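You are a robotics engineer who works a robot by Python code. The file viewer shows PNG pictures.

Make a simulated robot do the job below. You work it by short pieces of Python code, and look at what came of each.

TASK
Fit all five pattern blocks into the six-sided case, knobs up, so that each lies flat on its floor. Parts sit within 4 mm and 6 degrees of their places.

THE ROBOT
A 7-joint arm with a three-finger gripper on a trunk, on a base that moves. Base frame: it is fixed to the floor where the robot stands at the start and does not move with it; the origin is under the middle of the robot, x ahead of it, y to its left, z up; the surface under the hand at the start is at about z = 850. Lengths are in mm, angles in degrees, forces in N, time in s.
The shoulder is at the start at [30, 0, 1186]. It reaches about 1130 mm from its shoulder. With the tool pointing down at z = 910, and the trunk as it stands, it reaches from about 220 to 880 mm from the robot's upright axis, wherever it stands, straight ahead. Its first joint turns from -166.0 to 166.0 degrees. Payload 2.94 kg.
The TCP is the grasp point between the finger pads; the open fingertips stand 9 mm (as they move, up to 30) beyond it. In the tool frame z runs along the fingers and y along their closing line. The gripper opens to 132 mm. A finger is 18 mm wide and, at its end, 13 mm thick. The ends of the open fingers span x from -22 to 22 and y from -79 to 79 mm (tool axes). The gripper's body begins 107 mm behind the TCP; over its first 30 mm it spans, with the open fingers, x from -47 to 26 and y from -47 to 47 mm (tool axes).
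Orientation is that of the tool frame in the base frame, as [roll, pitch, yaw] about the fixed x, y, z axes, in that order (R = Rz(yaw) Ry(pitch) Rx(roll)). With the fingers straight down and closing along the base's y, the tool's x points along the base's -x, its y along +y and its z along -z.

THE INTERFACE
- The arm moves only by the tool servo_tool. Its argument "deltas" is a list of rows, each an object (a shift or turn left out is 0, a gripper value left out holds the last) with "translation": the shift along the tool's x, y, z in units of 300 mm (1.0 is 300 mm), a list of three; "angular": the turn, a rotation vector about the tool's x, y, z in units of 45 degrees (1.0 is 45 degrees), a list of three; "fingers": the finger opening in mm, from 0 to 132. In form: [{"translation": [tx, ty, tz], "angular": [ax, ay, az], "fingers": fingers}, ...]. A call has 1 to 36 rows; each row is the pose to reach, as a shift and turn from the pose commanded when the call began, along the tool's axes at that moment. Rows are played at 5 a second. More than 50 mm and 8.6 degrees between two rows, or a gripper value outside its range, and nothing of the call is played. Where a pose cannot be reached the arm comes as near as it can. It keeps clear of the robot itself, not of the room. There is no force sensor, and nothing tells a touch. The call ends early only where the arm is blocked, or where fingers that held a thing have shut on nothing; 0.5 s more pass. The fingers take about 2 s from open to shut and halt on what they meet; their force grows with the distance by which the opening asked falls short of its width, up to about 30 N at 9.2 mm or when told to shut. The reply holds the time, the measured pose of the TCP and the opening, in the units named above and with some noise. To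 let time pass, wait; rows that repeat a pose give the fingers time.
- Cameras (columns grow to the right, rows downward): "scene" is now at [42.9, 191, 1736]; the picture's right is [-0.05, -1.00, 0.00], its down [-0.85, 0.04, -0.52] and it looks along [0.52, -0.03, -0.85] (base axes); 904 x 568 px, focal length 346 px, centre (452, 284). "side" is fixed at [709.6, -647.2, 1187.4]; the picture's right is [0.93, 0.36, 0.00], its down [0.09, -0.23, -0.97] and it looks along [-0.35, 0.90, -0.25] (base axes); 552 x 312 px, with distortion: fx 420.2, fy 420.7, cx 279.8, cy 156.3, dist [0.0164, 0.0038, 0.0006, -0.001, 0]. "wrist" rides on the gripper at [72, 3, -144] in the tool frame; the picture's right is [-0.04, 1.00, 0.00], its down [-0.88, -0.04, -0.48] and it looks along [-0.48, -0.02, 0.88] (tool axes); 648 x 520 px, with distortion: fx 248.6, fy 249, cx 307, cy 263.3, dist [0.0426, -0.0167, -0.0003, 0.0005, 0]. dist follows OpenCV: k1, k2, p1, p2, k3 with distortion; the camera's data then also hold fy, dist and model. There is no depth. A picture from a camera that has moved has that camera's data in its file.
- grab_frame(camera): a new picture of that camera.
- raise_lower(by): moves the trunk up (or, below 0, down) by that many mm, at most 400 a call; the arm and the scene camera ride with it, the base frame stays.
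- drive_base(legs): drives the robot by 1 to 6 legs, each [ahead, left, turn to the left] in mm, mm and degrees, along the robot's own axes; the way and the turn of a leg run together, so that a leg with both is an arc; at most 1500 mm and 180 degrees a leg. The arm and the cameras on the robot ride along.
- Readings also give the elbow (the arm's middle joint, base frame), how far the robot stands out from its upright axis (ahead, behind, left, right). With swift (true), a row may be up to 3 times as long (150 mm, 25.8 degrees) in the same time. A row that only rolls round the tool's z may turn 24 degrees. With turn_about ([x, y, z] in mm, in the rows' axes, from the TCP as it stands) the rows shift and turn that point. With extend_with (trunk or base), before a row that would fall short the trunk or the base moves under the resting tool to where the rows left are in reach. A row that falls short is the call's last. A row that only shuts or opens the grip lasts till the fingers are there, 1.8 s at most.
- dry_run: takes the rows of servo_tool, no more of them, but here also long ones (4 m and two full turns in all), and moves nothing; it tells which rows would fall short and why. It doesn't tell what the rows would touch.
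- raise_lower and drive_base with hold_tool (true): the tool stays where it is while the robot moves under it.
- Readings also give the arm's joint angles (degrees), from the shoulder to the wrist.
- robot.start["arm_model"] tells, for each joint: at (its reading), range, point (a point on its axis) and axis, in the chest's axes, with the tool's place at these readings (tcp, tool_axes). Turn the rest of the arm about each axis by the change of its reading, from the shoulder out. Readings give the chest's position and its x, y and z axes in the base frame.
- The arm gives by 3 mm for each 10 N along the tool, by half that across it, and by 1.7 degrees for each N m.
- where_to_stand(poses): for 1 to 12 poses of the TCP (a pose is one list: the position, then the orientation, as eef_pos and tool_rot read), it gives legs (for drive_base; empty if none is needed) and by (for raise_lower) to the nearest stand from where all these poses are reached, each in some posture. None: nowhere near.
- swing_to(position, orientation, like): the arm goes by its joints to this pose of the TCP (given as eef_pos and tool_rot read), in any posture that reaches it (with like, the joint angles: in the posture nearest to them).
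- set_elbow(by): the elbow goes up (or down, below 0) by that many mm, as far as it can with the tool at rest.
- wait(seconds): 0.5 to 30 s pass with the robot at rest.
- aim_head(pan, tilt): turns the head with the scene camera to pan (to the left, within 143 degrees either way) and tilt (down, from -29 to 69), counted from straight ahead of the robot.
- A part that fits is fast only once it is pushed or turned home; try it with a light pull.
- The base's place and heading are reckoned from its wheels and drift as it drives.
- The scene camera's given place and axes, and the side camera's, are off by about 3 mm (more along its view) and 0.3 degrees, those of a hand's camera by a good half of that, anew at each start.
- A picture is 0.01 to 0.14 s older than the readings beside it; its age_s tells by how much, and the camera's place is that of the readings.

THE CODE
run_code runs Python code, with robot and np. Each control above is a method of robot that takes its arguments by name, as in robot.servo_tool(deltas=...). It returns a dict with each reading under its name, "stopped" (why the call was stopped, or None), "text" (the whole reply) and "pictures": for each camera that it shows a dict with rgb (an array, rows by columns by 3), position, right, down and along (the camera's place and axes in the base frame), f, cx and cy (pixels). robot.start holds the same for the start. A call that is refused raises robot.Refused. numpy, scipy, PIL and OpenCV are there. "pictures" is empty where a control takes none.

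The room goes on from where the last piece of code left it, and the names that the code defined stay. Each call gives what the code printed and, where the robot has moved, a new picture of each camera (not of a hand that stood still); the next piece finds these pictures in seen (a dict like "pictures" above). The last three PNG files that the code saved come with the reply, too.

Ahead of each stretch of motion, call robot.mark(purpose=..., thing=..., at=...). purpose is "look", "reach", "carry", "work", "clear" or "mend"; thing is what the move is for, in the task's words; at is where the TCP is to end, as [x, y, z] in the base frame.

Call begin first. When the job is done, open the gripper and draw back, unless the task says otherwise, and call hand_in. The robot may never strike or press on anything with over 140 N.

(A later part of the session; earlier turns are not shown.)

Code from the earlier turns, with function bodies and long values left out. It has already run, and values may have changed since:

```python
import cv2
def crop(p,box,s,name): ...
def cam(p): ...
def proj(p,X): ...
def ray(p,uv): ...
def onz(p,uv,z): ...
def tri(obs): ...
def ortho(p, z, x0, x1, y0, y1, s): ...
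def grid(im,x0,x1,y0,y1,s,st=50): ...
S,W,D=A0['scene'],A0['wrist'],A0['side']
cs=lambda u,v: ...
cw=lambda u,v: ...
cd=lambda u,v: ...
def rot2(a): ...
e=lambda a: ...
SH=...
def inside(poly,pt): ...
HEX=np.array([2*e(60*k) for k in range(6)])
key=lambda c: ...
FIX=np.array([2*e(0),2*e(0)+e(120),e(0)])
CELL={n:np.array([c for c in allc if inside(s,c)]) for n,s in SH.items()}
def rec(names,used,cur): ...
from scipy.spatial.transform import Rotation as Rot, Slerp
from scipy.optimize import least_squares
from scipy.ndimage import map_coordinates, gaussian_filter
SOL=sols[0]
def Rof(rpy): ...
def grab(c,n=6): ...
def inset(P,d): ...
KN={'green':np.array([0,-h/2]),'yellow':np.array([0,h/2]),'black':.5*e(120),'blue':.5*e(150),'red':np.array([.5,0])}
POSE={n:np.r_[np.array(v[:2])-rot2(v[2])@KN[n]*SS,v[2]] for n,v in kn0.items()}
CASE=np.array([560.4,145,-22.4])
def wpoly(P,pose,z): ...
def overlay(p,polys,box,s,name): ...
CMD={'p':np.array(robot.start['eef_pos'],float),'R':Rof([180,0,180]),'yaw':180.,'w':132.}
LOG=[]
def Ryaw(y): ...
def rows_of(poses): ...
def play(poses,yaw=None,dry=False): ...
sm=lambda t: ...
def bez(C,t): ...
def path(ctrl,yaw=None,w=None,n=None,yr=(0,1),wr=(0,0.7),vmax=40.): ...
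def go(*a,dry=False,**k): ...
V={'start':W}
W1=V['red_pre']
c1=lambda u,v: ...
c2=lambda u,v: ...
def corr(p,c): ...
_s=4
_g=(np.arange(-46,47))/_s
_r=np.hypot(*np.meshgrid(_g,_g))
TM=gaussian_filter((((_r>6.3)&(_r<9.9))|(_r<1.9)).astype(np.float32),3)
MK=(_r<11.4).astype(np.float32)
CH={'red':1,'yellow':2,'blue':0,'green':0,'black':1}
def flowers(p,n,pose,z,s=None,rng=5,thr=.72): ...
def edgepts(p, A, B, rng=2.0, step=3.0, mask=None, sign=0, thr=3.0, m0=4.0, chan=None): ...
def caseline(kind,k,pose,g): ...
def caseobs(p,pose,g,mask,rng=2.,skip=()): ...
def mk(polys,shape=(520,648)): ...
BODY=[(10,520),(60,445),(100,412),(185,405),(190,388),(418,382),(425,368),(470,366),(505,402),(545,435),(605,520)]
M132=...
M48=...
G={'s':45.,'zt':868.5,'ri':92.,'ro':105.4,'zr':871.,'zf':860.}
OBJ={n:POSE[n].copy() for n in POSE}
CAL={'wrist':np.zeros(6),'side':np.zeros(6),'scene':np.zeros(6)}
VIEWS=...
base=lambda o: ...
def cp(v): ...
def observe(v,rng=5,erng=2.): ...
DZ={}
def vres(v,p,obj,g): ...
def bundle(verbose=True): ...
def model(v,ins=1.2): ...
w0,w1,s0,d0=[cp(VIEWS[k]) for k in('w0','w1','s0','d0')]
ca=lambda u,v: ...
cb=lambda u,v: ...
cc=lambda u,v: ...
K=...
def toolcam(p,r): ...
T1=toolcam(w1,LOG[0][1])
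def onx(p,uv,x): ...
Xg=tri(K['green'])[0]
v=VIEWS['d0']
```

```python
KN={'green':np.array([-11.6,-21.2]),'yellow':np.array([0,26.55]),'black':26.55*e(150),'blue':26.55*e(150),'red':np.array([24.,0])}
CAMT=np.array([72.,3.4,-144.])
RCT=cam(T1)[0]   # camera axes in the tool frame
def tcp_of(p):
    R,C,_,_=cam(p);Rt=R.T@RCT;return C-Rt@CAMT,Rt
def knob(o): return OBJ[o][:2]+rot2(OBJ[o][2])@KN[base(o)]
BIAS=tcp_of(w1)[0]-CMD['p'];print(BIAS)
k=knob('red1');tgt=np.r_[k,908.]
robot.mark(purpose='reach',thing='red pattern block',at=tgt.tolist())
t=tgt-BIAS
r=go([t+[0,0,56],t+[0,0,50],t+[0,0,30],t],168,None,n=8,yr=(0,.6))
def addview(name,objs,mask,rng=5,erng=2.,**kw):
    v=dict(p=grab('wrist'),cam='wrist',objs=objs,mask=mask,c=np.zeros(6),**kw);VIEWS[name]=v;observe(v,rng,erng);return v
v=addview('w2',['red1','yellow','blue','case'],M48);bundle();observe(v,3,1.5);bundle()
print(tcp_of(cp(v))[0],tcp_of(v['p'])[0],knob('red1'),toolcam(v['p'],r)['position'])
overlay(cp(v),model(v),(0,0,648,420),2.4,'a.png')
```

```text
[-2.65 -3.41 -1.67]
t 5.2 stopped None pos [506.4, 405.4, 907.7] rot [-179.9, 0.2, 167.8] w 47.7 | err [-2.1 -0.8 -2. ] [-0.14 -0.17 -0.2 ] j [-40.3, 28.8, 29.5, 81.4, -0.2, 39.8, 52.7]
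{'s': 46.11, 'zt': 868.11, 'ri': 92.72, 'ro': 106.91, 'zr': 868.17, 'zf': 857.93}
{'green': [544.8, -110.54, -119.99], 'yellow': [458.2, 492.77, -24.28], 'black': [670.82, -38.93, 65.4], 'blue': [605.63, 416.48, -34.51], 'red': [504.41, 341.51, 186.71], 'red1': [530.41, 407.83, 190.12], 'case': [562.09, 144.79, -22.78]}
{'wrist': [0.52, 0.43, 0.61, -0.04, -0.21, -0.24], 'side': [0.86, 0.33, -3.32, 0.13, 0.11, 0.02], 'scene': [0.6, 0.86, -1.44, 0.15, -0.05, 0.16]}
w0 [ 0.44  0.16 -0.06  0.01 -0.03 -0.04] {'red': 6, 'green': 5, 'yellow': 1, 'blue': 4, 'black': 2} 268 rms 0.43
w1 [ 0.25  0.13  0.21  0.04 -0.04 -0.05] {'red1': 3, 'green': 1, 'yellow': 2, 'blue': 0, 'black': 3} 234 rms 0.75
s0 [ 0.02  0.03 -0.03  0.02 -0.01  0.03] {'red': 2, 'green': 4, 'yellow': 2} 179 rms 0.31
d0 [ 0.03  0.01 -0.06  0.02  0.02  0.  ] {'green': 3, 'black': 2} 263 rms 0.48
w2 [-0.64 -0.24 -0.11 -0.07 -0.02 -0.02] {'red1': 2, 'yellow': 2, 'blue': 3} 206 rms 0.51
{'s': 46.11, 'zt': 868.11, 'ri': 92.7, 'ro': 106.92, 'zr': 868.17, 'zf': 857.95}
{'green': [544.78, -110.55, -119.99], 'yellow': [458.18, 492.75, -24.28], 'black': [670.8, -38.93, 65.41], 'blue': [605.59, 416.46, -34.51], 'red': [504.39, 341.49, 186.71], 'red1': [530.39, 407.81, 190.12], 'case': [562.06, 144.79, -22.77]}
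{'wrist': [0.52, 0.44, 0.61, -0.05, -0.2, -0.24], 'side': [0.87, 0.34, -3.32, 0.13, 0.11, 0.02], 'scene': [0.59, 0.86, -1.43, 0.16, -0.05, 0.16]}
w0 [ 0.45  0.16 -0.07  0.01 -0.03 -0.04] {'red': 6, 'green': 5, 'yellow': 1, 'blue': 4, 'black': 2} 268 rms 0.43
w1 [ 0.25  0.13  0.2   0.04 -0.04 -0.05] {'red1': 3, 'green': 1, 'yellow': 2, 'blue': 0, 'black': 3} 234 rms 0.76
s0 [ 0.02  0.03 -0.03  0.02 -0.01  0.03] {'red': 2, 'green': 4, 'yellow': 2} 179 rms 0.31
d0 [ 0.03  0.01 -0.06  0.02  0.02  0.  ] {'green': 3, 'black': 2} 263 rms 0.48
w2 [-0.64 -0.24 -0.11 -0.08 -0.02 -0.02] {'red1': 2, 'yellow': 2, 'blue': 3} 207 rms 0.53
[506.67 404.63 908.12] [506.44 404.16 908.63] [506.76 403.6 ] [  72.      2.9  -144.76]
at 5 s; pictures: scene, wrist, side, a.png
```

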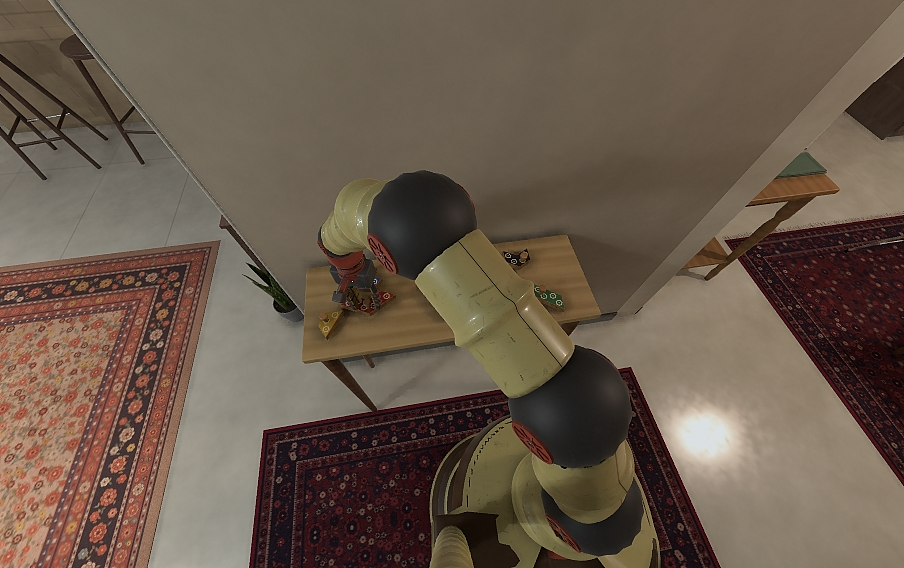

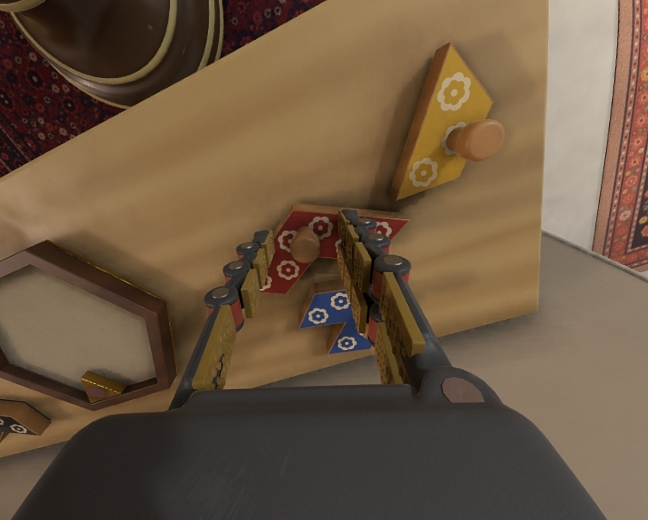

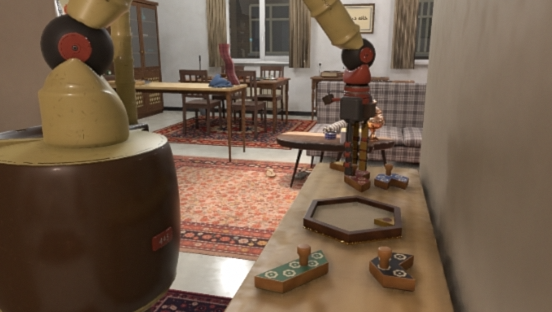

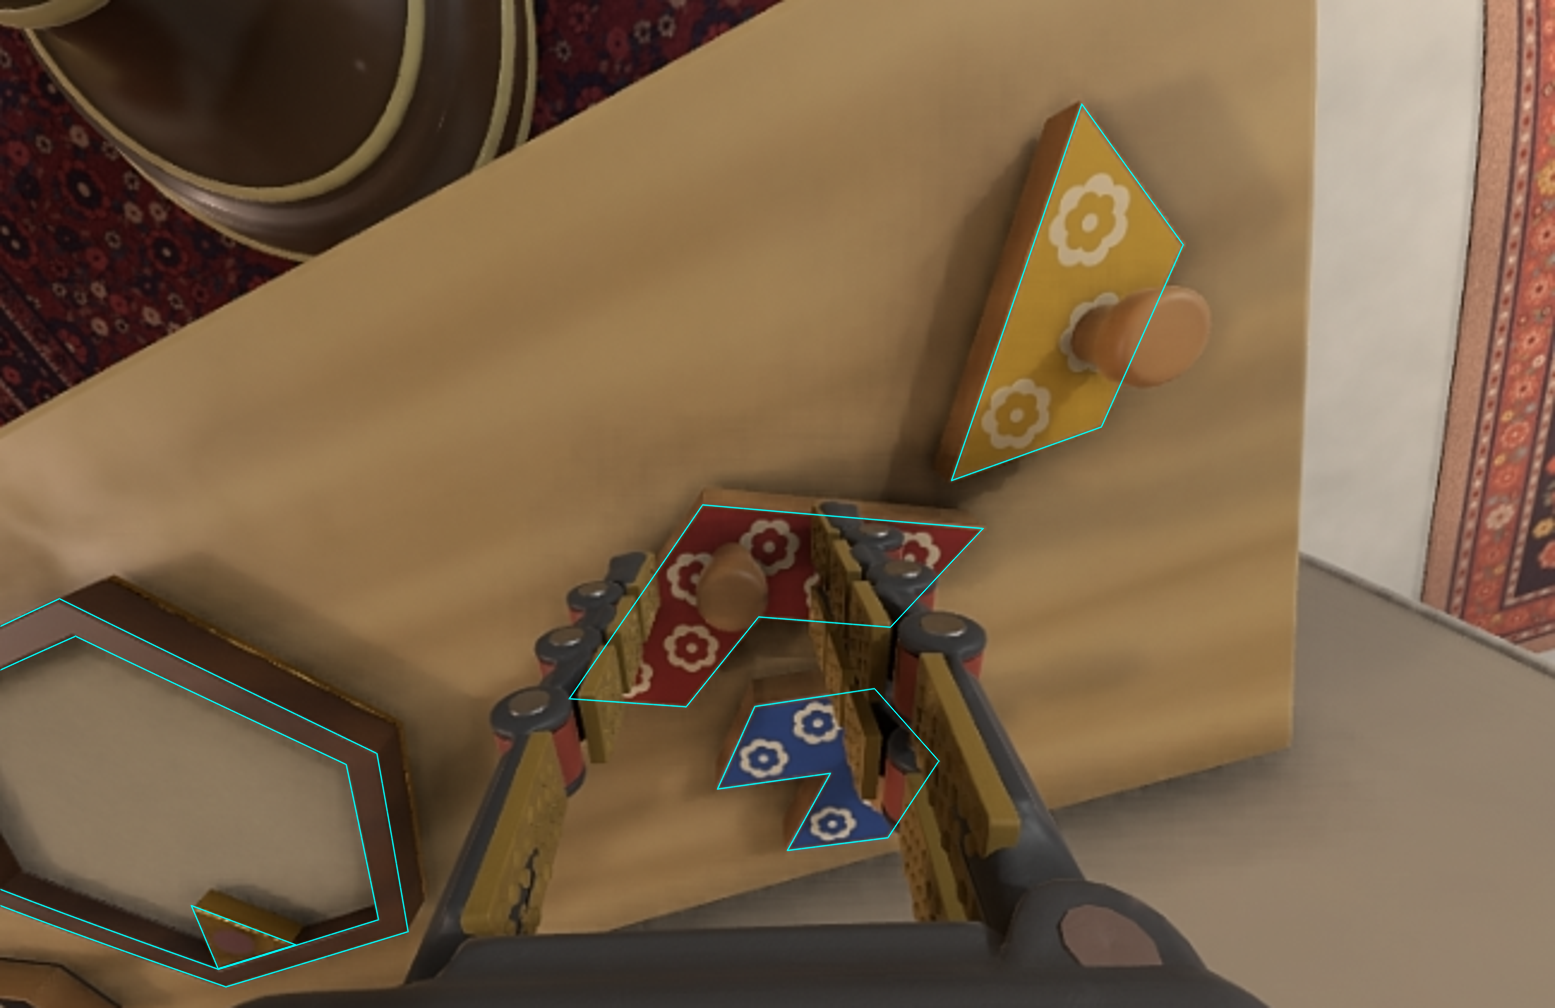

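```python
import inspect
VS=np.array([.9,.9,.9,.1,.1,.1])
def bundle(verbose=True):
    gk=list(G);ok=list(OBJ);ck=list(CAL);vk=list(VIEWS)
    x0=np.concatenate([[G[k] for k in gk]]+[OBJ[k] for k in ok]+[CAL[k] for k in ck]+[VIEWS[k]['c'] for k in vk])
    def un(x):
        i=len(gk);g=dict(zip(gk,x[:i]));ob={k:x[i+3*j:i+3*j+3] for j,k in enumerate(ok)};i+=3*len(ok)
        ca={k:x[i+6*j:i+6*j+6] for j,k in enumerate(ck)};i+=6*len(ck)
        vc={k:x[i+6*j:i+6*j+6] for j,k in enumerate(vk)};return g,ob,ca,vc
    cache={}
    def f(dx):
        x=x0+dx;g,ob,ca,vc=un(x);R=[dx/100]
        for k in vk:
            v=VIEWS[k];c=ca[v['cam']]+vc[k];ky=(k,np.concatenate([x[:len(gk)],c]+[ob[o] for o in v['objs']]).tobytes())
            if ky not in cache:
                r=vres(v,corr(v['p'],c),ob,g);cache[ky]=np.sign(r)*np.sqrt(4*np.log1p(r*r/4))
            R.append(cache[ky]);R.append(vc[k]/VS)
        for k in ck: R.append(ca[k]/np.array([2,2,3,.2,.2,.2])/(.6 if k=='wrist' else 1))
        return np.concatenate(R)
    so=least_squares(f,np.zeros_like(x0),method='lm',max_nfev=8*len(x0))
    g,ob,ca,vc=un(x0+so.x);G.update(g);OBJ.update(ob);CAL.update(ca)
    for k in vk: VIEWS[k]['c']=vc[k]
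    if verbose:
        print({k:round(float(x),2) for k,x in G.items()});print({k:x.round(2).tolist() for k,x in OBJ.items()});print(CAL['wrist'])
        for k in vk[-2:]:
            v=VIEWS[k];r=vres(v,cp(v),OBJ,G);print(k,v['c'].round(2),{o:len(F) for o,F in v['fl'].items()},len(r),'rms',np.sqrt(np.mean(r*r)).round(2))
def grip(w): return play([(CMD['p'],CMD['R'],w)])
r=grip(12)
p=grab('wrist');V['red_grip']=p
crop(p,(200,180,430,340),6,'a.png');crop(grab('side'),(310,110,400,200),10,'b.png')
print(tcp_of(p)[0],toolcam(p,r)['position'])
bundle()
```

```text
t 6.6 stopped None pos [506.2, 405.4, 907.8] rot [-179.8, 0.2, 167.8] w 20.1 | err [-2.3 -0.8 -1.9] [-0.24 -0.15 -0.2 ] j [-40.4, 28.9, 29.4, 81.3, -0.3, 40.0, 52.8]
[505.27 403.62 908.32] [  72.78    2.48 -144.36]
{'s': 46.02, 'zt': 868.72, 'ri': 92.55, 'ro': 106.76, 'zr': 868.76, 'zf': 858.56}
{'green': [544.21, -110.29, -119.98], 'yellow': [457.61, 492.03, -24.26], 'black': [670.02, -38.7, 65.41], 'blue': [604.75, 415.94, -34.5], 'red': [503.79, 341.17, 186.72], 'red1': [529.68, 407.31, 190.14], 'case': [561.39, 144.76, -22.76]}
[ 0.24  0.24  0.39 -0.05 -0.17 -0.21]
d0 [ 0.12 -0.01 -0.18  0.03  0.03  0.01] {'green': 3, 'black': 2} 263 rms 0.48
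w2 [-1.07 -0.28 -0.27 -0.06 -0.06 -0.04] {'red1': 2, 'yellow': 2, 'blue': 3} 207 rms 0.52
at 7 s; pictures: scene, wrist, side, a.png, b.png
```

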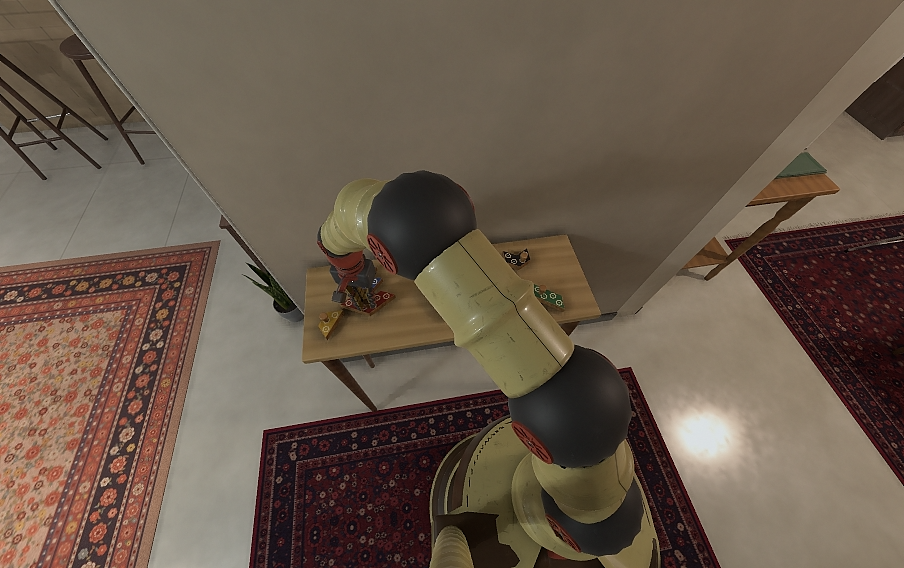

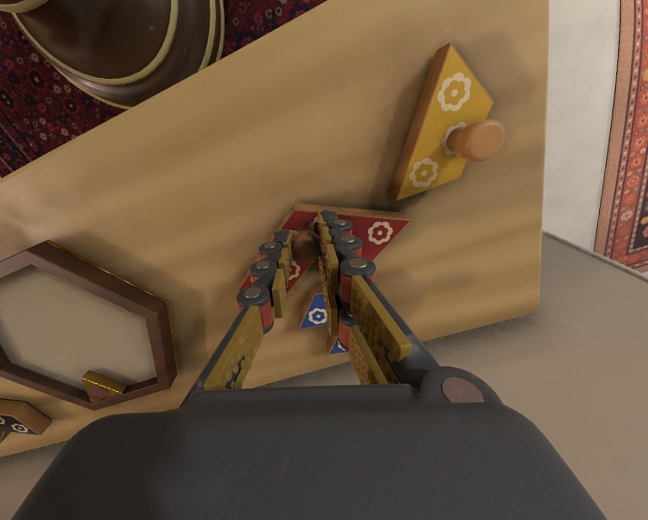

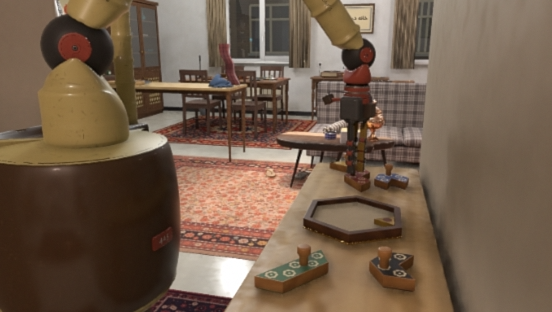

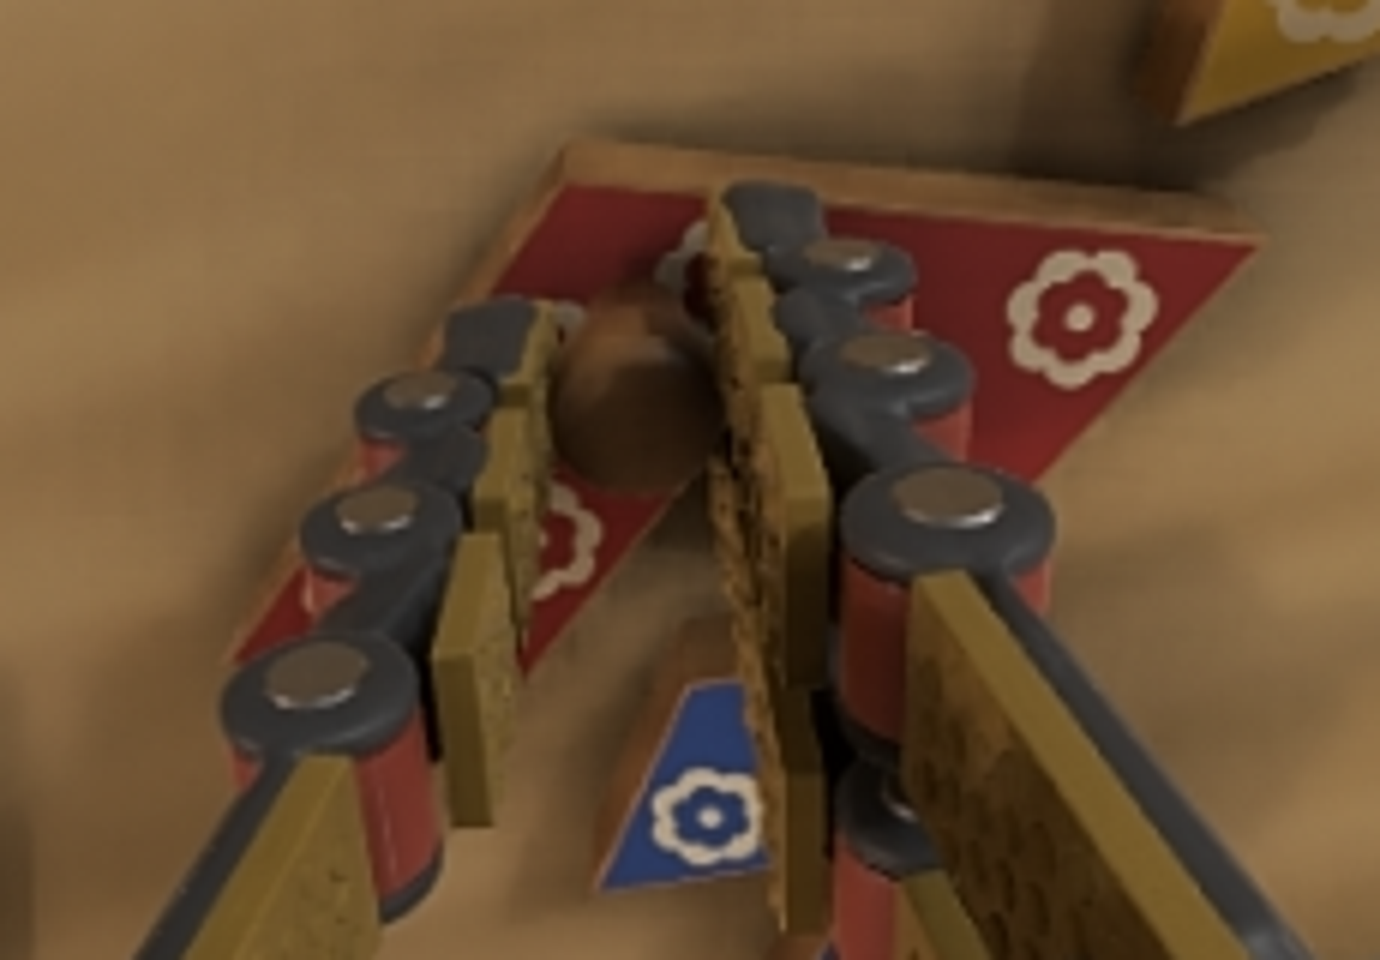

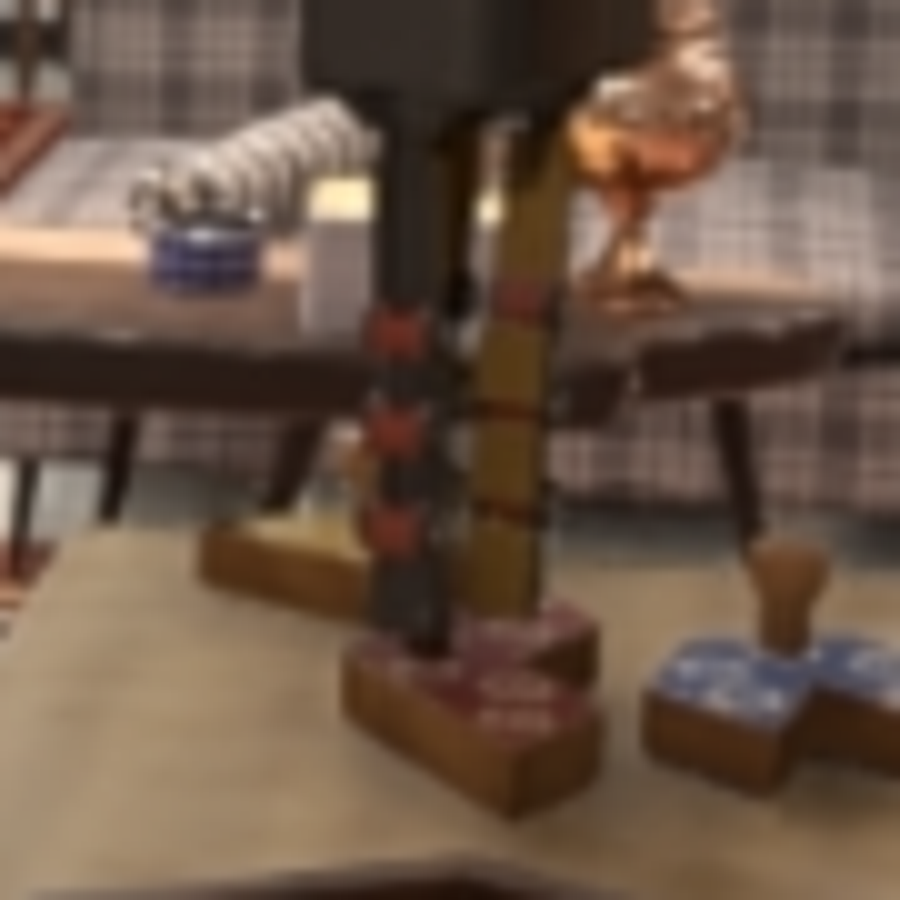

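```python
cg=lambda L:[(200+u/6,180+v/6) for u,v in L]
M20=mk([BODY,cg([(560,300),(445,302),(440,368),(360,385),(350,480),(298,520),(305,630),(220,690),(235,800)])+[(178,408),(245,392)]+cg([(380,920),(500,830),(535,640),(558,400)]),
  cg([(705,185),(815,182),(828,235),(915,265),(915,335),(975,370),(975,465),(1055,510),(1050,620)])+[(448,372),(360,386)]+cg([(775,930),(705,480)])])
def target(n,case='case',off=(0,0)):
    k,t=SOL[n];c=OBJ[case];return np.r_[c[:2]+rot2(c[2])@(t*G['s']+np.array(off)),c[2]+60*k]
wrap=lambda a:(a+180)%360-180
def carry_path(t,yaw,hz,n=None,yr=(.2,.9)):
    a=CMD['p'].copy();up=lambda q,z:np.r_[q[:2],z]
    return path([up(a,a[2]+25),up(a,hz),up(a,hz+15),up(t,hz+15),up(t,hz),up(t,t[2]+15),t],yaw,n=n,yr=yr)
BIAS=np.array([-2.6,-2.3,-1.6])
T=target('red');kt=T[:2]+rot2(T[2])@KN['red'];dy=wrap(T[2]-OBJ['red1'][2]);print(T,kt,dy)
tgt=np.r_[kt,933.]
ps,yaw=carry_path(tgt-BIAS,CMD['yaw']+dy,970,n=24)
print(np.array([np.r_[q[0],Rot.from_matrix(q[1]).as_euler('xyz',degrees=True)[2]] for q in ps]))
robot.mark(purpose='carry',thing='red pattern block',at=[kt[0],kt[1],916.])
r=play(ps,yaw)
v=addview('w3',['green','black','blue','yellow','case'],M20);bundle(False);observe(v,3,1.5);bundle()
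print(tcp_of(cp(v))[0]-CMD['p'])
overlay(cp(v),model(v)+[wpoly(inset(SH['red']*46,1.2),T,G['zt']+25)],(100,100,560,400),3.3,'a.png');crop(grab('side'),(280,150,420,260),9,'b.png')
```

```text
[567.19  99.1  277.24] [570.22  75.29] 87.09892288205401
[[ 508.52  406.18  910.56  168.  ]
 [ 508.52  406.18  913.19  168.  ]
 [ 508.53  406.14  917.51  168.  ]
 [ 508.58  405.89  923.42  168.  ]
 [ 508.79  404.81  930.69  168.03]
 [ 509.42  401.58  938.89  169.19]
 [ 510.88  394.14  947.45  171.98]
 [ 513.63  380.08  955.71  176.43]
 [ 518.06  357.45  963.01 -177.48]
 [ 524.28  325.64  968.79 -170.57]
 [ 532.03  286.01  972.66 -163.66]
 [ 540.67  241.89  974.41 -156.75]
 [ 549.3   197.76  974.06 -149.83]
 [ 557.06  158.13  971.81 -142.92]
 [ 563.28  126.32  968.04 -136.01]
 [ 567.71  103.69  963.21 -129.1 ]
 [ 570.46   89.63  957.82 -122.18]
 [ 571.91   82.19  952.37 -115.57]
 [ 572.55   78.96  947.28 -110.46]
 [ 572.76   77.88  942.85 -107.01]
 [ 572.81   77.63  939.29 -105.2 ]
 [ 572.82   77.59  936.71 -104.9 ]
 [ 572.82   77.59  935.13 -104.9 ]
 [ 572.82   77.59  934.6  -104.9 ]]
t 11.5 stopped None pos [571.1, 74.3, 934.0] rot [179.9, -0.3, -104.7] w 20.1 | err [-1.7 -3.3 -0.6] [-0.26  0.17  0.2 ] j [-7.9, 17.1, 33.1, 93.6, -0.3, 36.1, -67.1]
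{'s': 46.01, 'zt': 868.95, 'ri': 92.48, 'ro': 106.8, 'zr': 868.96, 'zf': 858.73}
{'green': [543.46, -109.17, -119.96], 'yellow': [456.67, 492.85, -24.24], 'black': [669.14, -37.55, 65.35], 'blue': [603.8, 416.83, -34.47], 'red': [502.9, 342.05, 186.75], 'red1': [528.75, 408.17, 190.16], 'case': [560.55, 145.73, -22.73]}
[ 0.7  -0.57 -0.3  -0.02 -0.16 -0.17]
w2 [-0.99 -0.37 -0.26 -0.09 -0.09 -0.07] {'red1': 2, 'yellow': 2, 'blue': 3} 207 rms 0.51
w3 [-0.16 -0.4  -0.48  0.1   0.09  0.1 ] {'green': 0, 'black': 2, 'blue': 0, 'yellow': 0} 189 rms 0.93
[-2.56 -4.14  0.67]
at 12 s; pictures: scene, wrist, side, a.png, b.png
```

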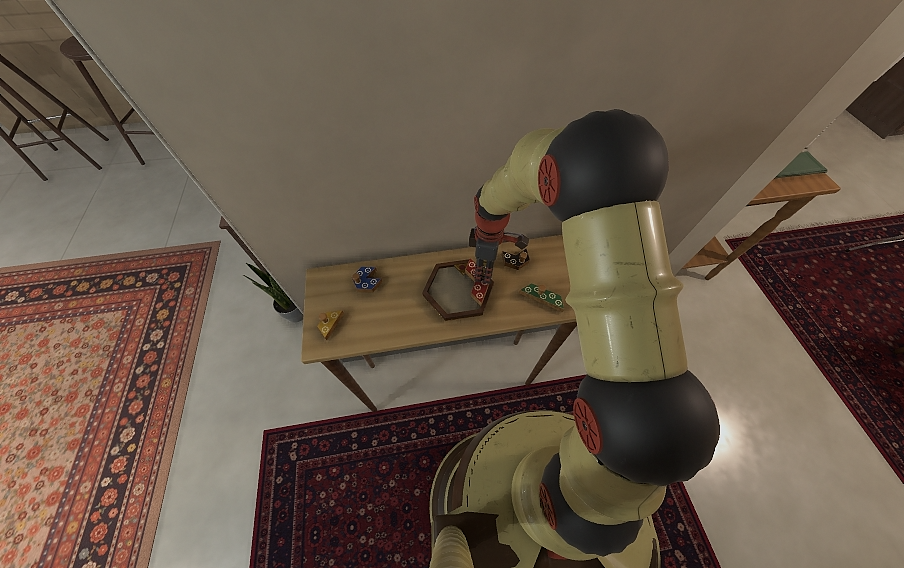

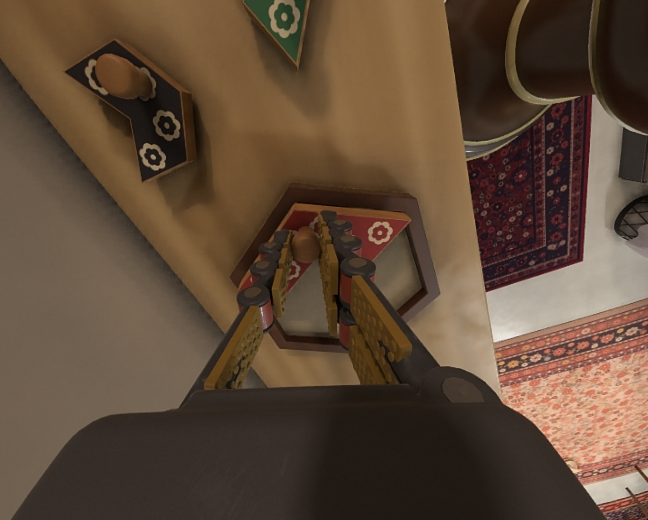

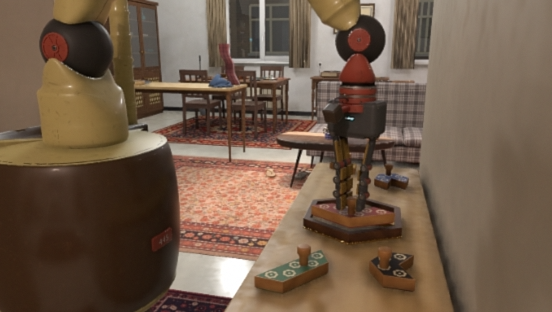

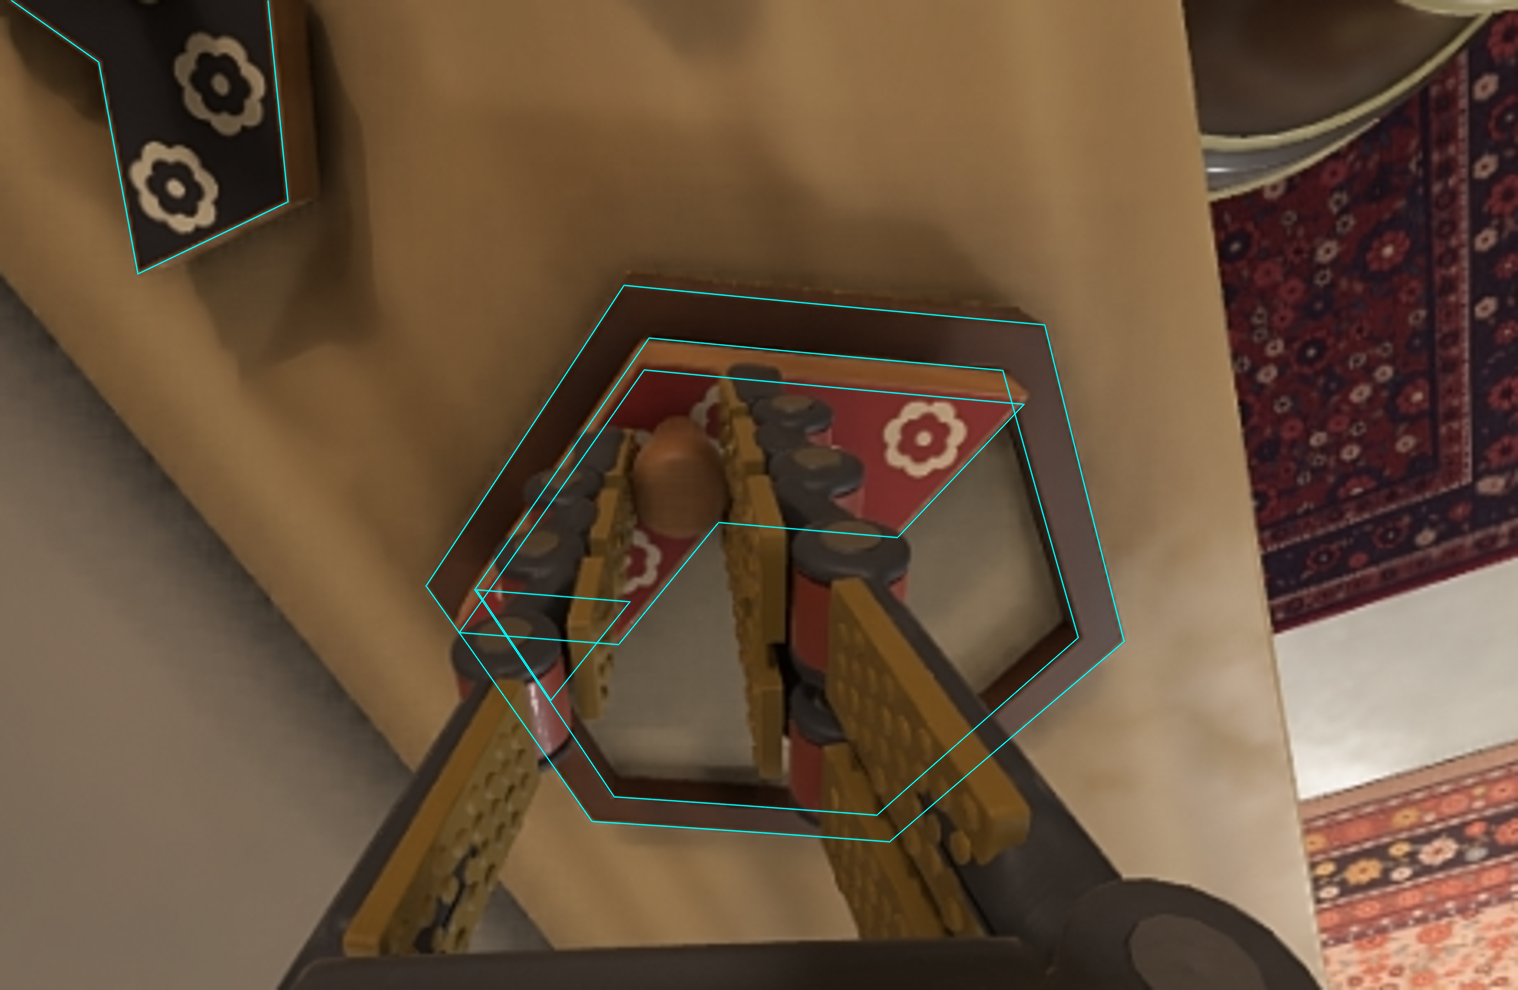

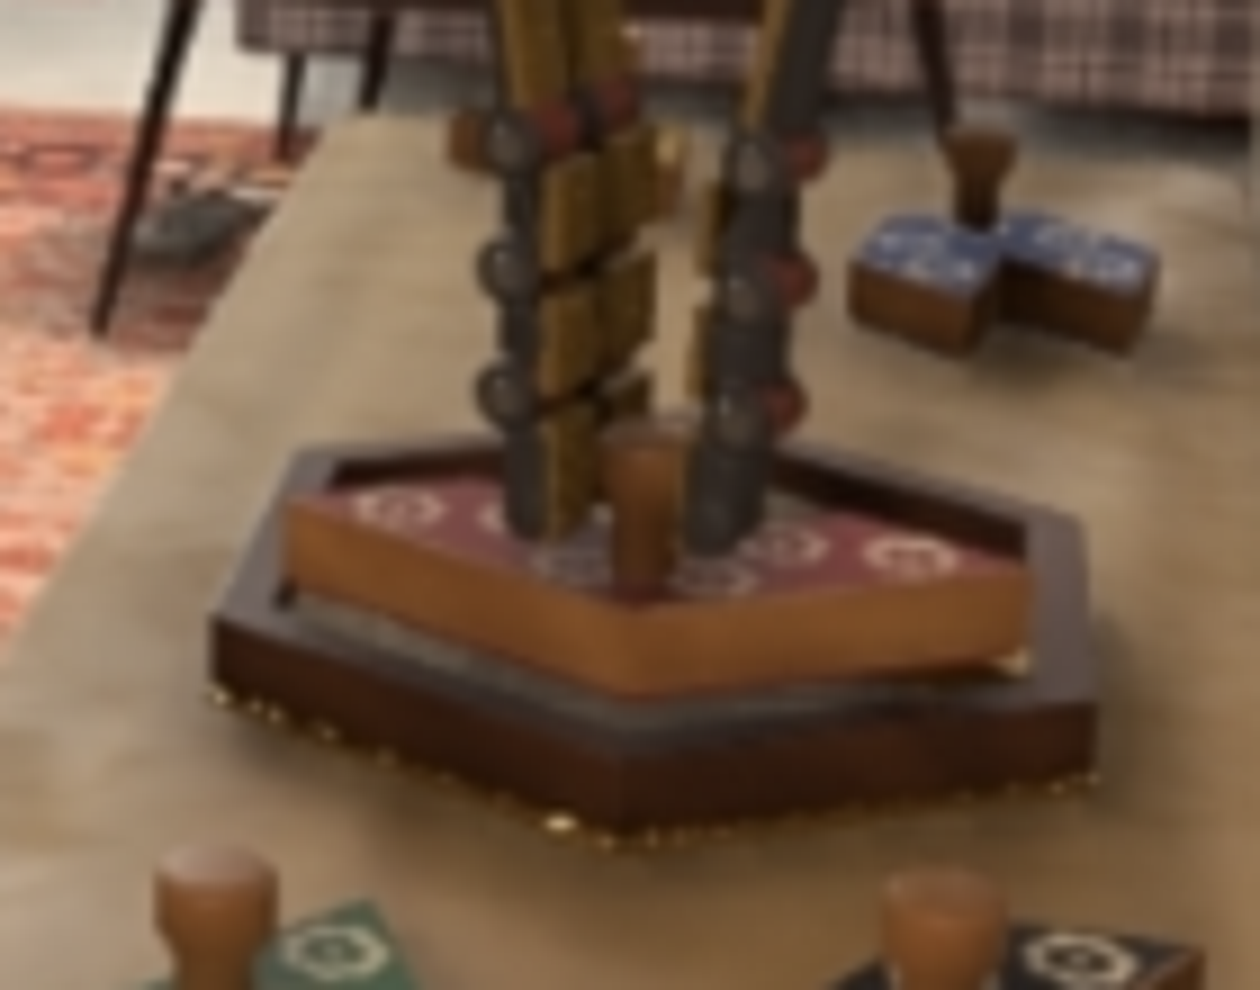

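```python
ECH={'red':(0,1,0),'green':(1,0,0),'blue':(1,0,0),'black':(1,0,0),'yellow':(0,-1,1)}
def iscol(n,c):
    R_,G_,B_=c
    return {'red':R_>1.55*G_ and B_>.8*G_ and R_>40,'green':G_>1.1*R_,'blue':B_>1.25*R_,'black':max(c)<85 and R_<1.4*B_+3,'yellow':G_>.66*R_ and B_<.52*G_}[n]
def pieceobs(p,n,P,mask,rng=2.):
    out=[];img=p['rgb'].astype(float)
    for k in range(len(P)):
        E=edgepts(p,P[k],P[(k+1)%len(P)],rng=rng,mask=mask,sign=1,thr=4,m0=4,step=2.5,chan=ECH[n])
        E=[x for x in E if iscol(n,img[tuple(np.round(x[1]-1.8*x[2]).astype(int)[::-1])])]
        if len(E)>1: out.append((k,np.array([x[0] for x in E]),np.array([x[1] for x in E]),np.array([x[2] for x in E])))
    return out
def silh(p,n,pose,zt,body=True,knb=True):
    m=np.zeros(p['rgb'].shape[:2],np.uint8)
    def fill(X):
        if ((X-p['position'])@np.array(p['along'])).min()<20: return
        uv=proj(p,X)
        if np.abs(uv).max()<3000: cv2.fillPoly(m,[uv.round().astype(np.int32)],1)
    if body:
        A=wpoly(inset(SH[n]*46,1),pose,zt);B=A-[0,0,18];fill(A)
        for k in range(len(A)): fill(np.array([A[k-1],A[k],B[k],B[k-1]]))
    if knb:
        c=np.array([e(a) for a in range(0,360,30)])
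        for z in np.arange(0,30.1,2): fill(wpoly(KN[n]+c*(7.5 if z<11 else 11),pose,zt+z))
    return cv2.dilate(m,np.ones((7,7),np.uint8))
G['ci']=1.6
def observe(v,rng=5,erng=2.):
    p=cp(v);v['fl']={};v['ce']=[];v['pe']={}
    m=np.zeros(p['rgb'].shape[:2],np.uint8) if v['mask'] is None else v['mask'].copy()
    if 'held' in v: m|=silh(p,*v['held'])
    mc=m.copy()
    for o in v['objs']:
        if base(o)!='case':
            m|=silh(p,base(o),OBJ[o],G['zt']+DZ.get(o,0),body=False);mc|=silh(p,base(o),OBJ[o],G['zt']+DZ.get(o,0))
    for o in v['objs']:
        if base(o)=='case': v['ce']=caseobs(p,OBJ[o],G,mc,erng,v.get('skip',()));v['co']=o
        else:
            z=G['zt']+DZ.get(o,0);dv=np.r_[OBJ[o][:2],z]-p['position']
            if dv@p['along']/np.linalg.norm(dv)<.5: continue
            v['fl'][o]=[f for f in flowers(p,base(o),OBJ[o],z,rng=rng) if not m[int(f[1][1]),int(f[1][0])]]
            if v['cam']=='wrist': v['pe'][o]=pieceobs(p,base(o),wpoly(inset(SH[base(o)]*G['s'],G['ci']),OBJ[o],z),m,erng)
def vres(v,p,obj,g):
    Xs=[];U=[];Xe=[];Ue=[];Ne=[]
    for o,F in v['fl'].items():
        if F: Xs.append(wpoly(CELL[base(o)][[f[0] for f in F]]*g['s'],obj[o],g['zt']+DZ.get(o,0)));U.append([f[1] for f in F])
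    for kind,k,t,uv,nn in v['ce']:
        A,B=caseline(kind,k,obj[v['co']],g);Xe.append(A+t[:,None]*(B-A));Ue.append(uv);Ne.append(nn)
    for o,E in v.get('pe',{}).items():
        if not E: continue
        P=wpoly(inset(SH[base(o)]*g['s'],g['ci']),obj[o],g['zt']+DZ.get(o,0))
        for k,t,uv,nn in E: Xe.append(P[k]+t[:,None]*(P[(k+1)%len(P)]-P[k]));Ue.append(uv);Ne.append(nn)
    R=[np.zeros(0)]
    if Xs: R.append(((proj(p,np.concatenate(Xs))-np.concatenate(U))/.15).ravel())
    if Xe: R.append(((proj(p,np.concatenate(Xe))-np.concatenate(Ue))*np.concatenate(Ne)).sum(1)/.5)
    return np.concatenate(R)
VIEWS['w3']['held']=('red',T,G['zt']+26)
for it in range(2):
    for v in VIEWS.values(): observe(v,3,2. if it==0 else 1.5)
    bundle(it==1)
def body3(n,q,P,dz=0):
    # q: knob-foot xyz, yaw, tilt x, tilt y
    L=np.c_[P-KN[n],np.full(len(P),dz)]
    return L@(Rot.from_rotvec(np.radians([q[4],q[5],0]))*Rot.from_euler('z',q[3],degrees=True)).as_matrix().T+q[:3]
def fitheld(n,q0,pm,sig=(3,3,.7,5,1.5,1.5)):
    q=np.array(q0,float)
    for it in range(3):
        obs=[]
        for p,m in pm:
            pose=np.r_[q[:2]-rot2(q[3])@KN[n],q[3]]
            F=flowers(p,n,pose,q[2],rng=4,thr=.78)
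            E=pieceobs(p,n,body3(n,q,inset(SH[n]*G['s'],G['ci'])),m,[4,2,1.5][it]) if m is not None else []
            obs.append((p,F,E))
        def f(q):
            R=[(q-q0)/np.array(sig)]
            P=body3(n,q,inset(SH[n]*G['s'],G['ci']));Cc=body3(n,q,CELL[n]*G['s'])
            for p,F,E in obs:
                for i,uv,sc in F: R.append((proj(p,Cc[i])-uv)/(.15 if E else .25))
                for k,t,uv,nn in E: R.append(((proj(p,P[k]+t[:,None]*(P[(k+1)%len(P)]-P[k]))-uv)*nn).sum(1)/.5)
            return np.concatenate(R)
        so=least_squares(f,q,loss='cauchy',f_scale=2);q=so.x
    print('held',n,q,'sd',np.sqrt(np.diag(np.linalg.inv(so.jac.T@so.jac))),'rms',np.sqrt(np.mean(so.fun**2)).round(2),[(len(F),[(x[0],len(x[1])) for x in E]) for p,F,E in obs])
    return q
v=VIEWS['w3'];p=cp(v);tc,Rt=tcp_of(p);hz=tcp_of(cp(VIEWS['w2']))[0][2]-G['zt']
def sidecam(): return corr(grab('side'),CAL['side']+VIEWS['d0']['c'])
ds=sidecam();T=target('red');kt=T[:2]+rot2(T[2])@KN['red']
print('tcp',tc,'hz',hz,'target',kt,T[2])
q=fitheld('red',np.r_[tc[:2],tc[2]-hz,T[2],0,0],[(p,M20)])
q=fitheld('red',np.r_[tc[:2],tc[2]-hz,T[2],0,0],[(p,M20),(ds,None)])
out=lambda n,q:[body3(n,q,inset(SH[n]*46,1.0),dz) for dz in(0,-18)]
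overlay(p,model(v)+out('red',q),(215,170,455,360),6,'a.png');overlay(ds,model(v)+out('red',q),(290,180,410,250),12,'b.png')
```

```text
{'s': 45.97, 'zt': 869.4, 'ri': 92.46, 'ro': 106.78, 'zr': 869.41, 'zf': 859.19, 'ci': 1.69}
{'green': [543.33, -109.63, -119.97], 'yellow': [456.21, 492.19, -24.11], 'black': [668.98, -37.93, 65.3], 'blue': [603.24, 416.57, -34.47], 'red': [502.59, 341.82, 186.8], 'red1': [528.22, 407.84, 190.14], 'case': [560.26, 145.59, -22.73]}
[ 0.55 -0.92 -0.59  0.02 -0.16 -0.15]
w2 [-1.33 -0.45 -0.15 -0.05 -0.1  -0.05] {'red1': 2, 'yellow': 2, 'blue': 3} 334 rms 0.53
w3 [-0.35 -0.3  -0.9   0.08  0.01  0.07] {'green': 0, 'black': 2, 'blue': 0, 'yellow': 0} 224 rms 0.63
tcp [570.22  72.95 935.81] hz 39.178853127802995 target [569.11  76.18] 277.265220673198
held red [569.96  72.62 896.56 277.15  -0.61  -0.77] sd [0.34 0.27 0.68 0.45 0.78 0.92] rms 0.26 [(1, [(1, 12), (2, 19), (5, 6)])]
held red [569.96  72.62 896.56 277.15  -0.61  -0.77] sd [0.34 0.27 0.68 0.45 0.78 0.92] rms 0.26 [(1, [(1, 12), (2, 19), (5, 6)]), (0, [])]
at 12 s; pictures: a.png, b.png
```

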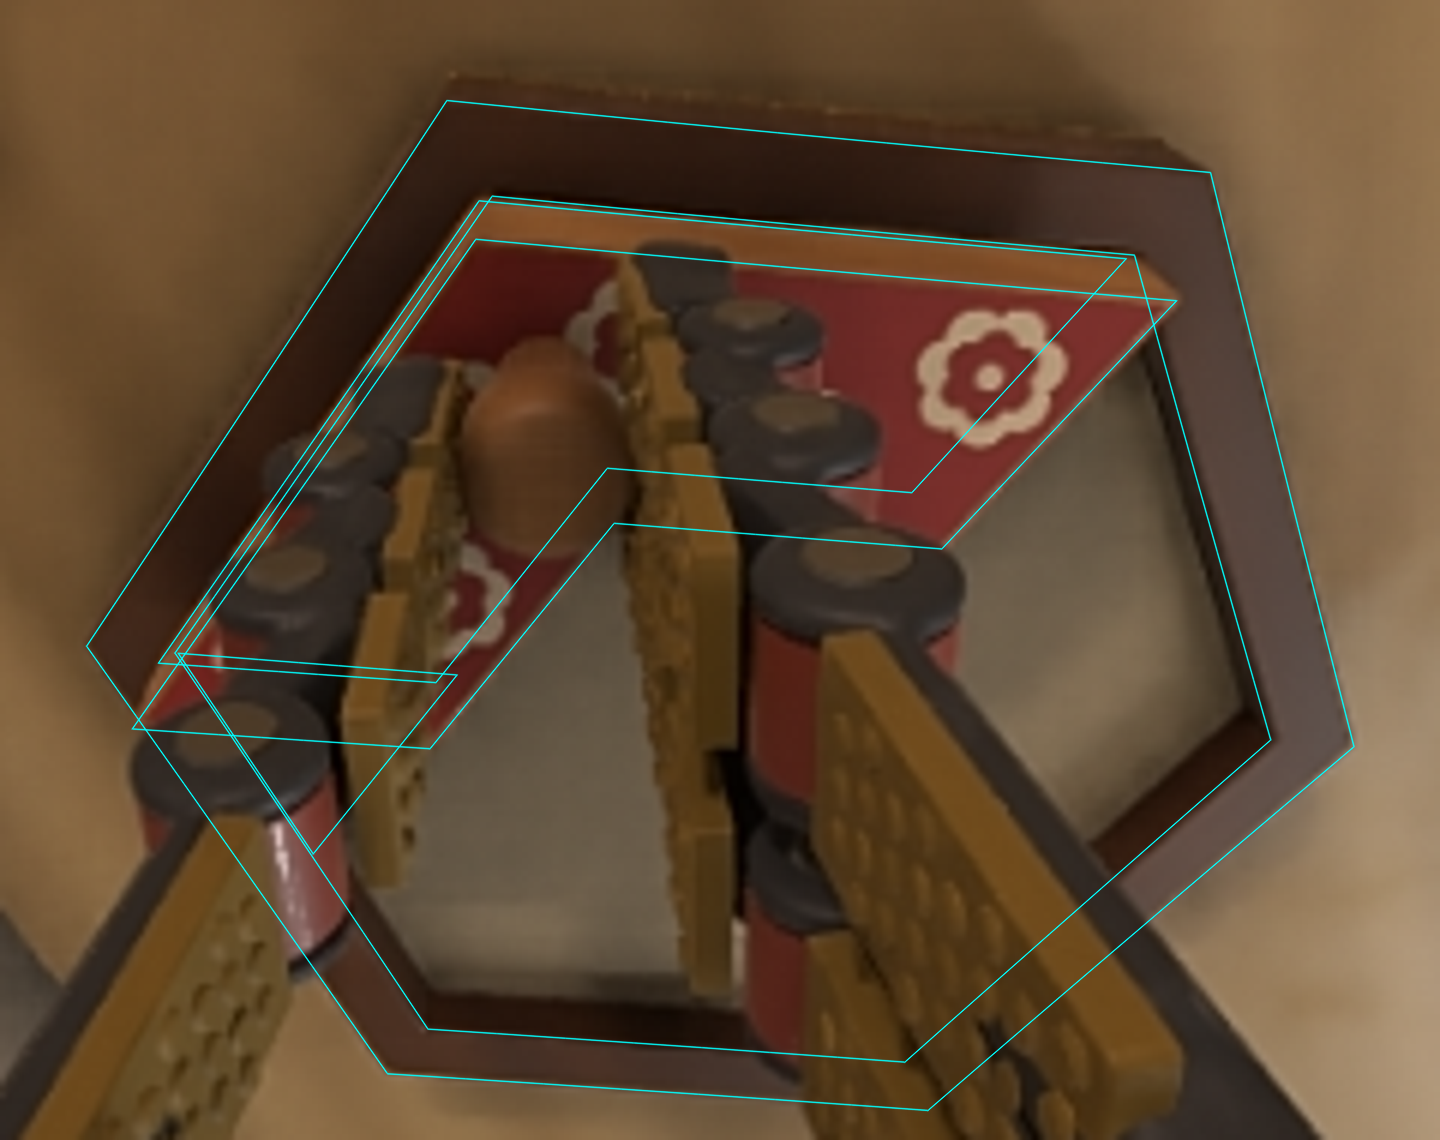

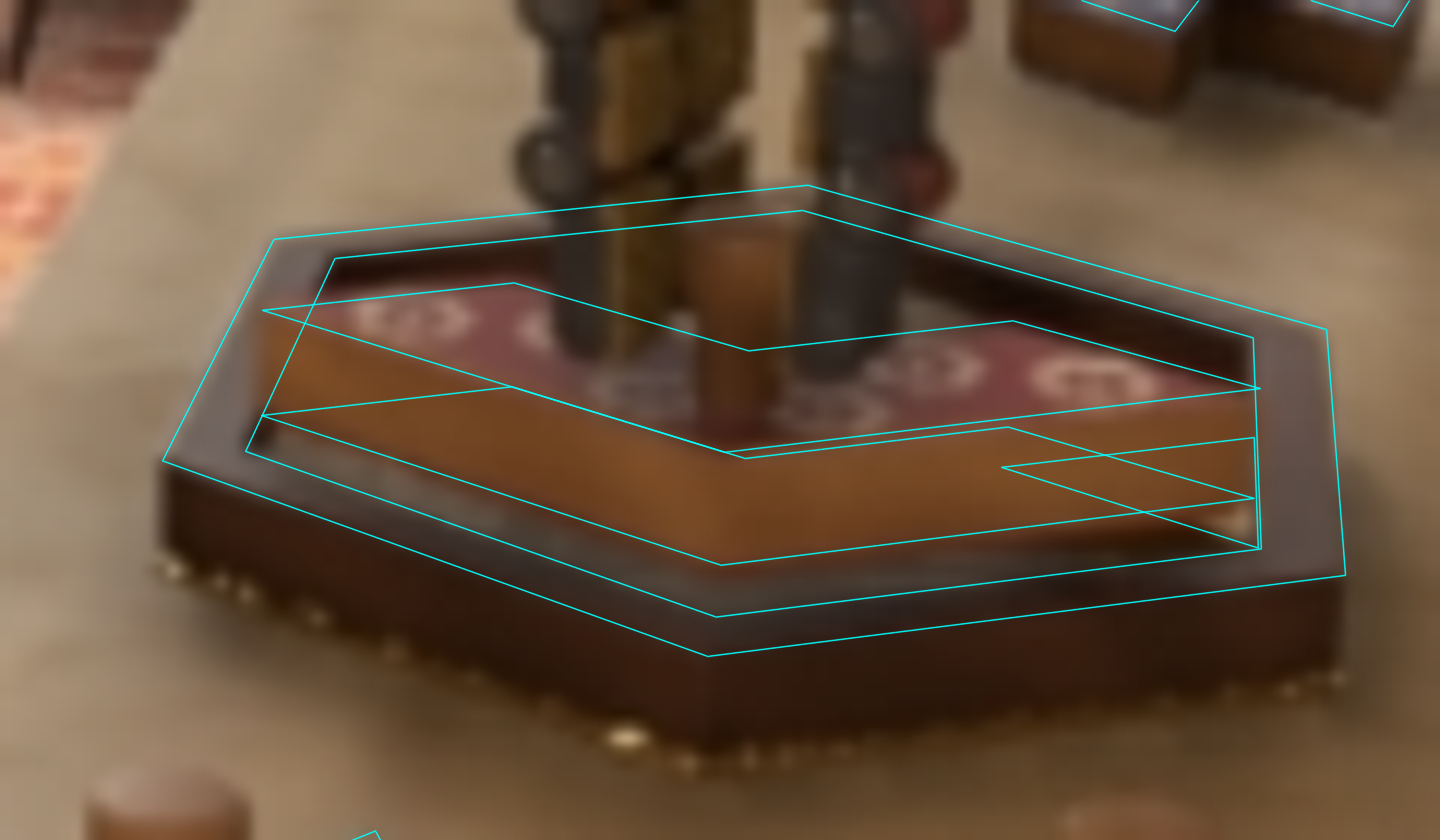

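```python
TH=19.7
def fitview(v):
    c0=v['c'].copy()
    def f(c):
        r=vres(v,corr(v['p'],CAL[v['cam']]+c),OBJ,G);return np.r_[np.sign(r)*np.sqrt(4*np.log1p(r*r/4)),c/VS]
    so=least_squares(f,c0,method='lm');v['c']=so.x
    return np.sqrt(np.mean(so.fun**2)),len(so.fun),np.sqrt(np.diag(np.linalg.inv(so.jac.T@so.jac)))
def measure(name,n,objs,hz,case='case',th=None,box=(175,130,475,390)):
    T=target(n,case);kt=T[:2]+rot2(T[2])@KN[n];th=T[2] if th is None else th
    v=dict(p=grab('wrist'),cam='wrist',objs=objs,mask=M20,c=np.zeros(6));V[name]=v
    for it in range(3):
        tc=tcp_of(cp(v))[0];v['held']=(n,np.r_[tc[:2]-rot2(th)@KN[n],th],tc[2]-hz)
        observe(v,[5,3,3][it],[3,2,1.5][it]);st=fitview(v)
    p=cp(v);tc,Rt=tcp_of(p)
    print('view',v['c'],st,{o:len(F) for o,F in v['fl'].items()});print('tcp',tc,'bias',tc-CMD['p'])
    q=fitheld(n,np.r_[tc[:2],tc[2]-hz,th,0,0],[(p,M20)])
    err=np.r_[q[:2]-kt,wrap(q[3]-T[2])];print('ERR',err,'bottom over rim',round(q[2]-TH-G['zr'],1),'over floor',round(q[2]-TH-G['zf'],1))
    ol=[body3(n,q,inset(SH[n]*46,1.0),dz) for dz in(0,-TH)]
    overlay(p,model(v,1.)+ol[:1],box,4.5,'a.png');overlay(sidecam(),model(dict(objs=[case]))[:2]+ol,(290,175,410,250),11,'b.png')
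    return q,err
def nudge(d,dyaw=0,n=3,lead=1.5):
    a=CMD['p'].copy();y0=CMD['yaw'];d=np.array(d,float)
    ps=[(a+np.r_[d[:2]*sm(i/n*lead),d[2]*sm(i/n)],Ryaw(y0+dyaw*sm(i/n*lead)),None) for i in range(1,n+1)]
    return play(ps,y0+dyaw)
r=nudge([-1.1,3.6,-4.5],0.1)
q,err=measure('r2','red',['green','black','case'],hz)
```

```text
t 12.5 stopped None pos [571.4, 78.9, 929.3] rot [179.9, -0.3, -104.7] w 20.1 | err [-0.3 -2.3 -0.8] [-0.26  0.17  0.1 ] j [-8.3, 17.6, 33.4, 93.4, -0.3, 35.6, -66.7]
view [ 0.56 -1.55 -0.26 -0.09  0.02 -0.04] (np.float64(0.6086867158079888), 224, array([0.24, 0.25, 0.06, 0.05, 0.05, 0.04])) {'green': 0, 'black': 2}
tcp [569.45  77.   930.38] bias [-2.26 -4.19  0.28]
held red [569.15  76.71 891.05 277.11  -0.93  -0.68] sd [0.33 0.22 0.66 0.37 0.75 0.8 ] rms 0.24 [(1, [(1, 11), (2, 19), (3, 2), (5, 9)])]
ERR [ 0.04  0.54 -0.15] bottom over rim 1.9 over floor 12.2
at 13 s; pictures: scene, wrist, side, a.png, b.png
```

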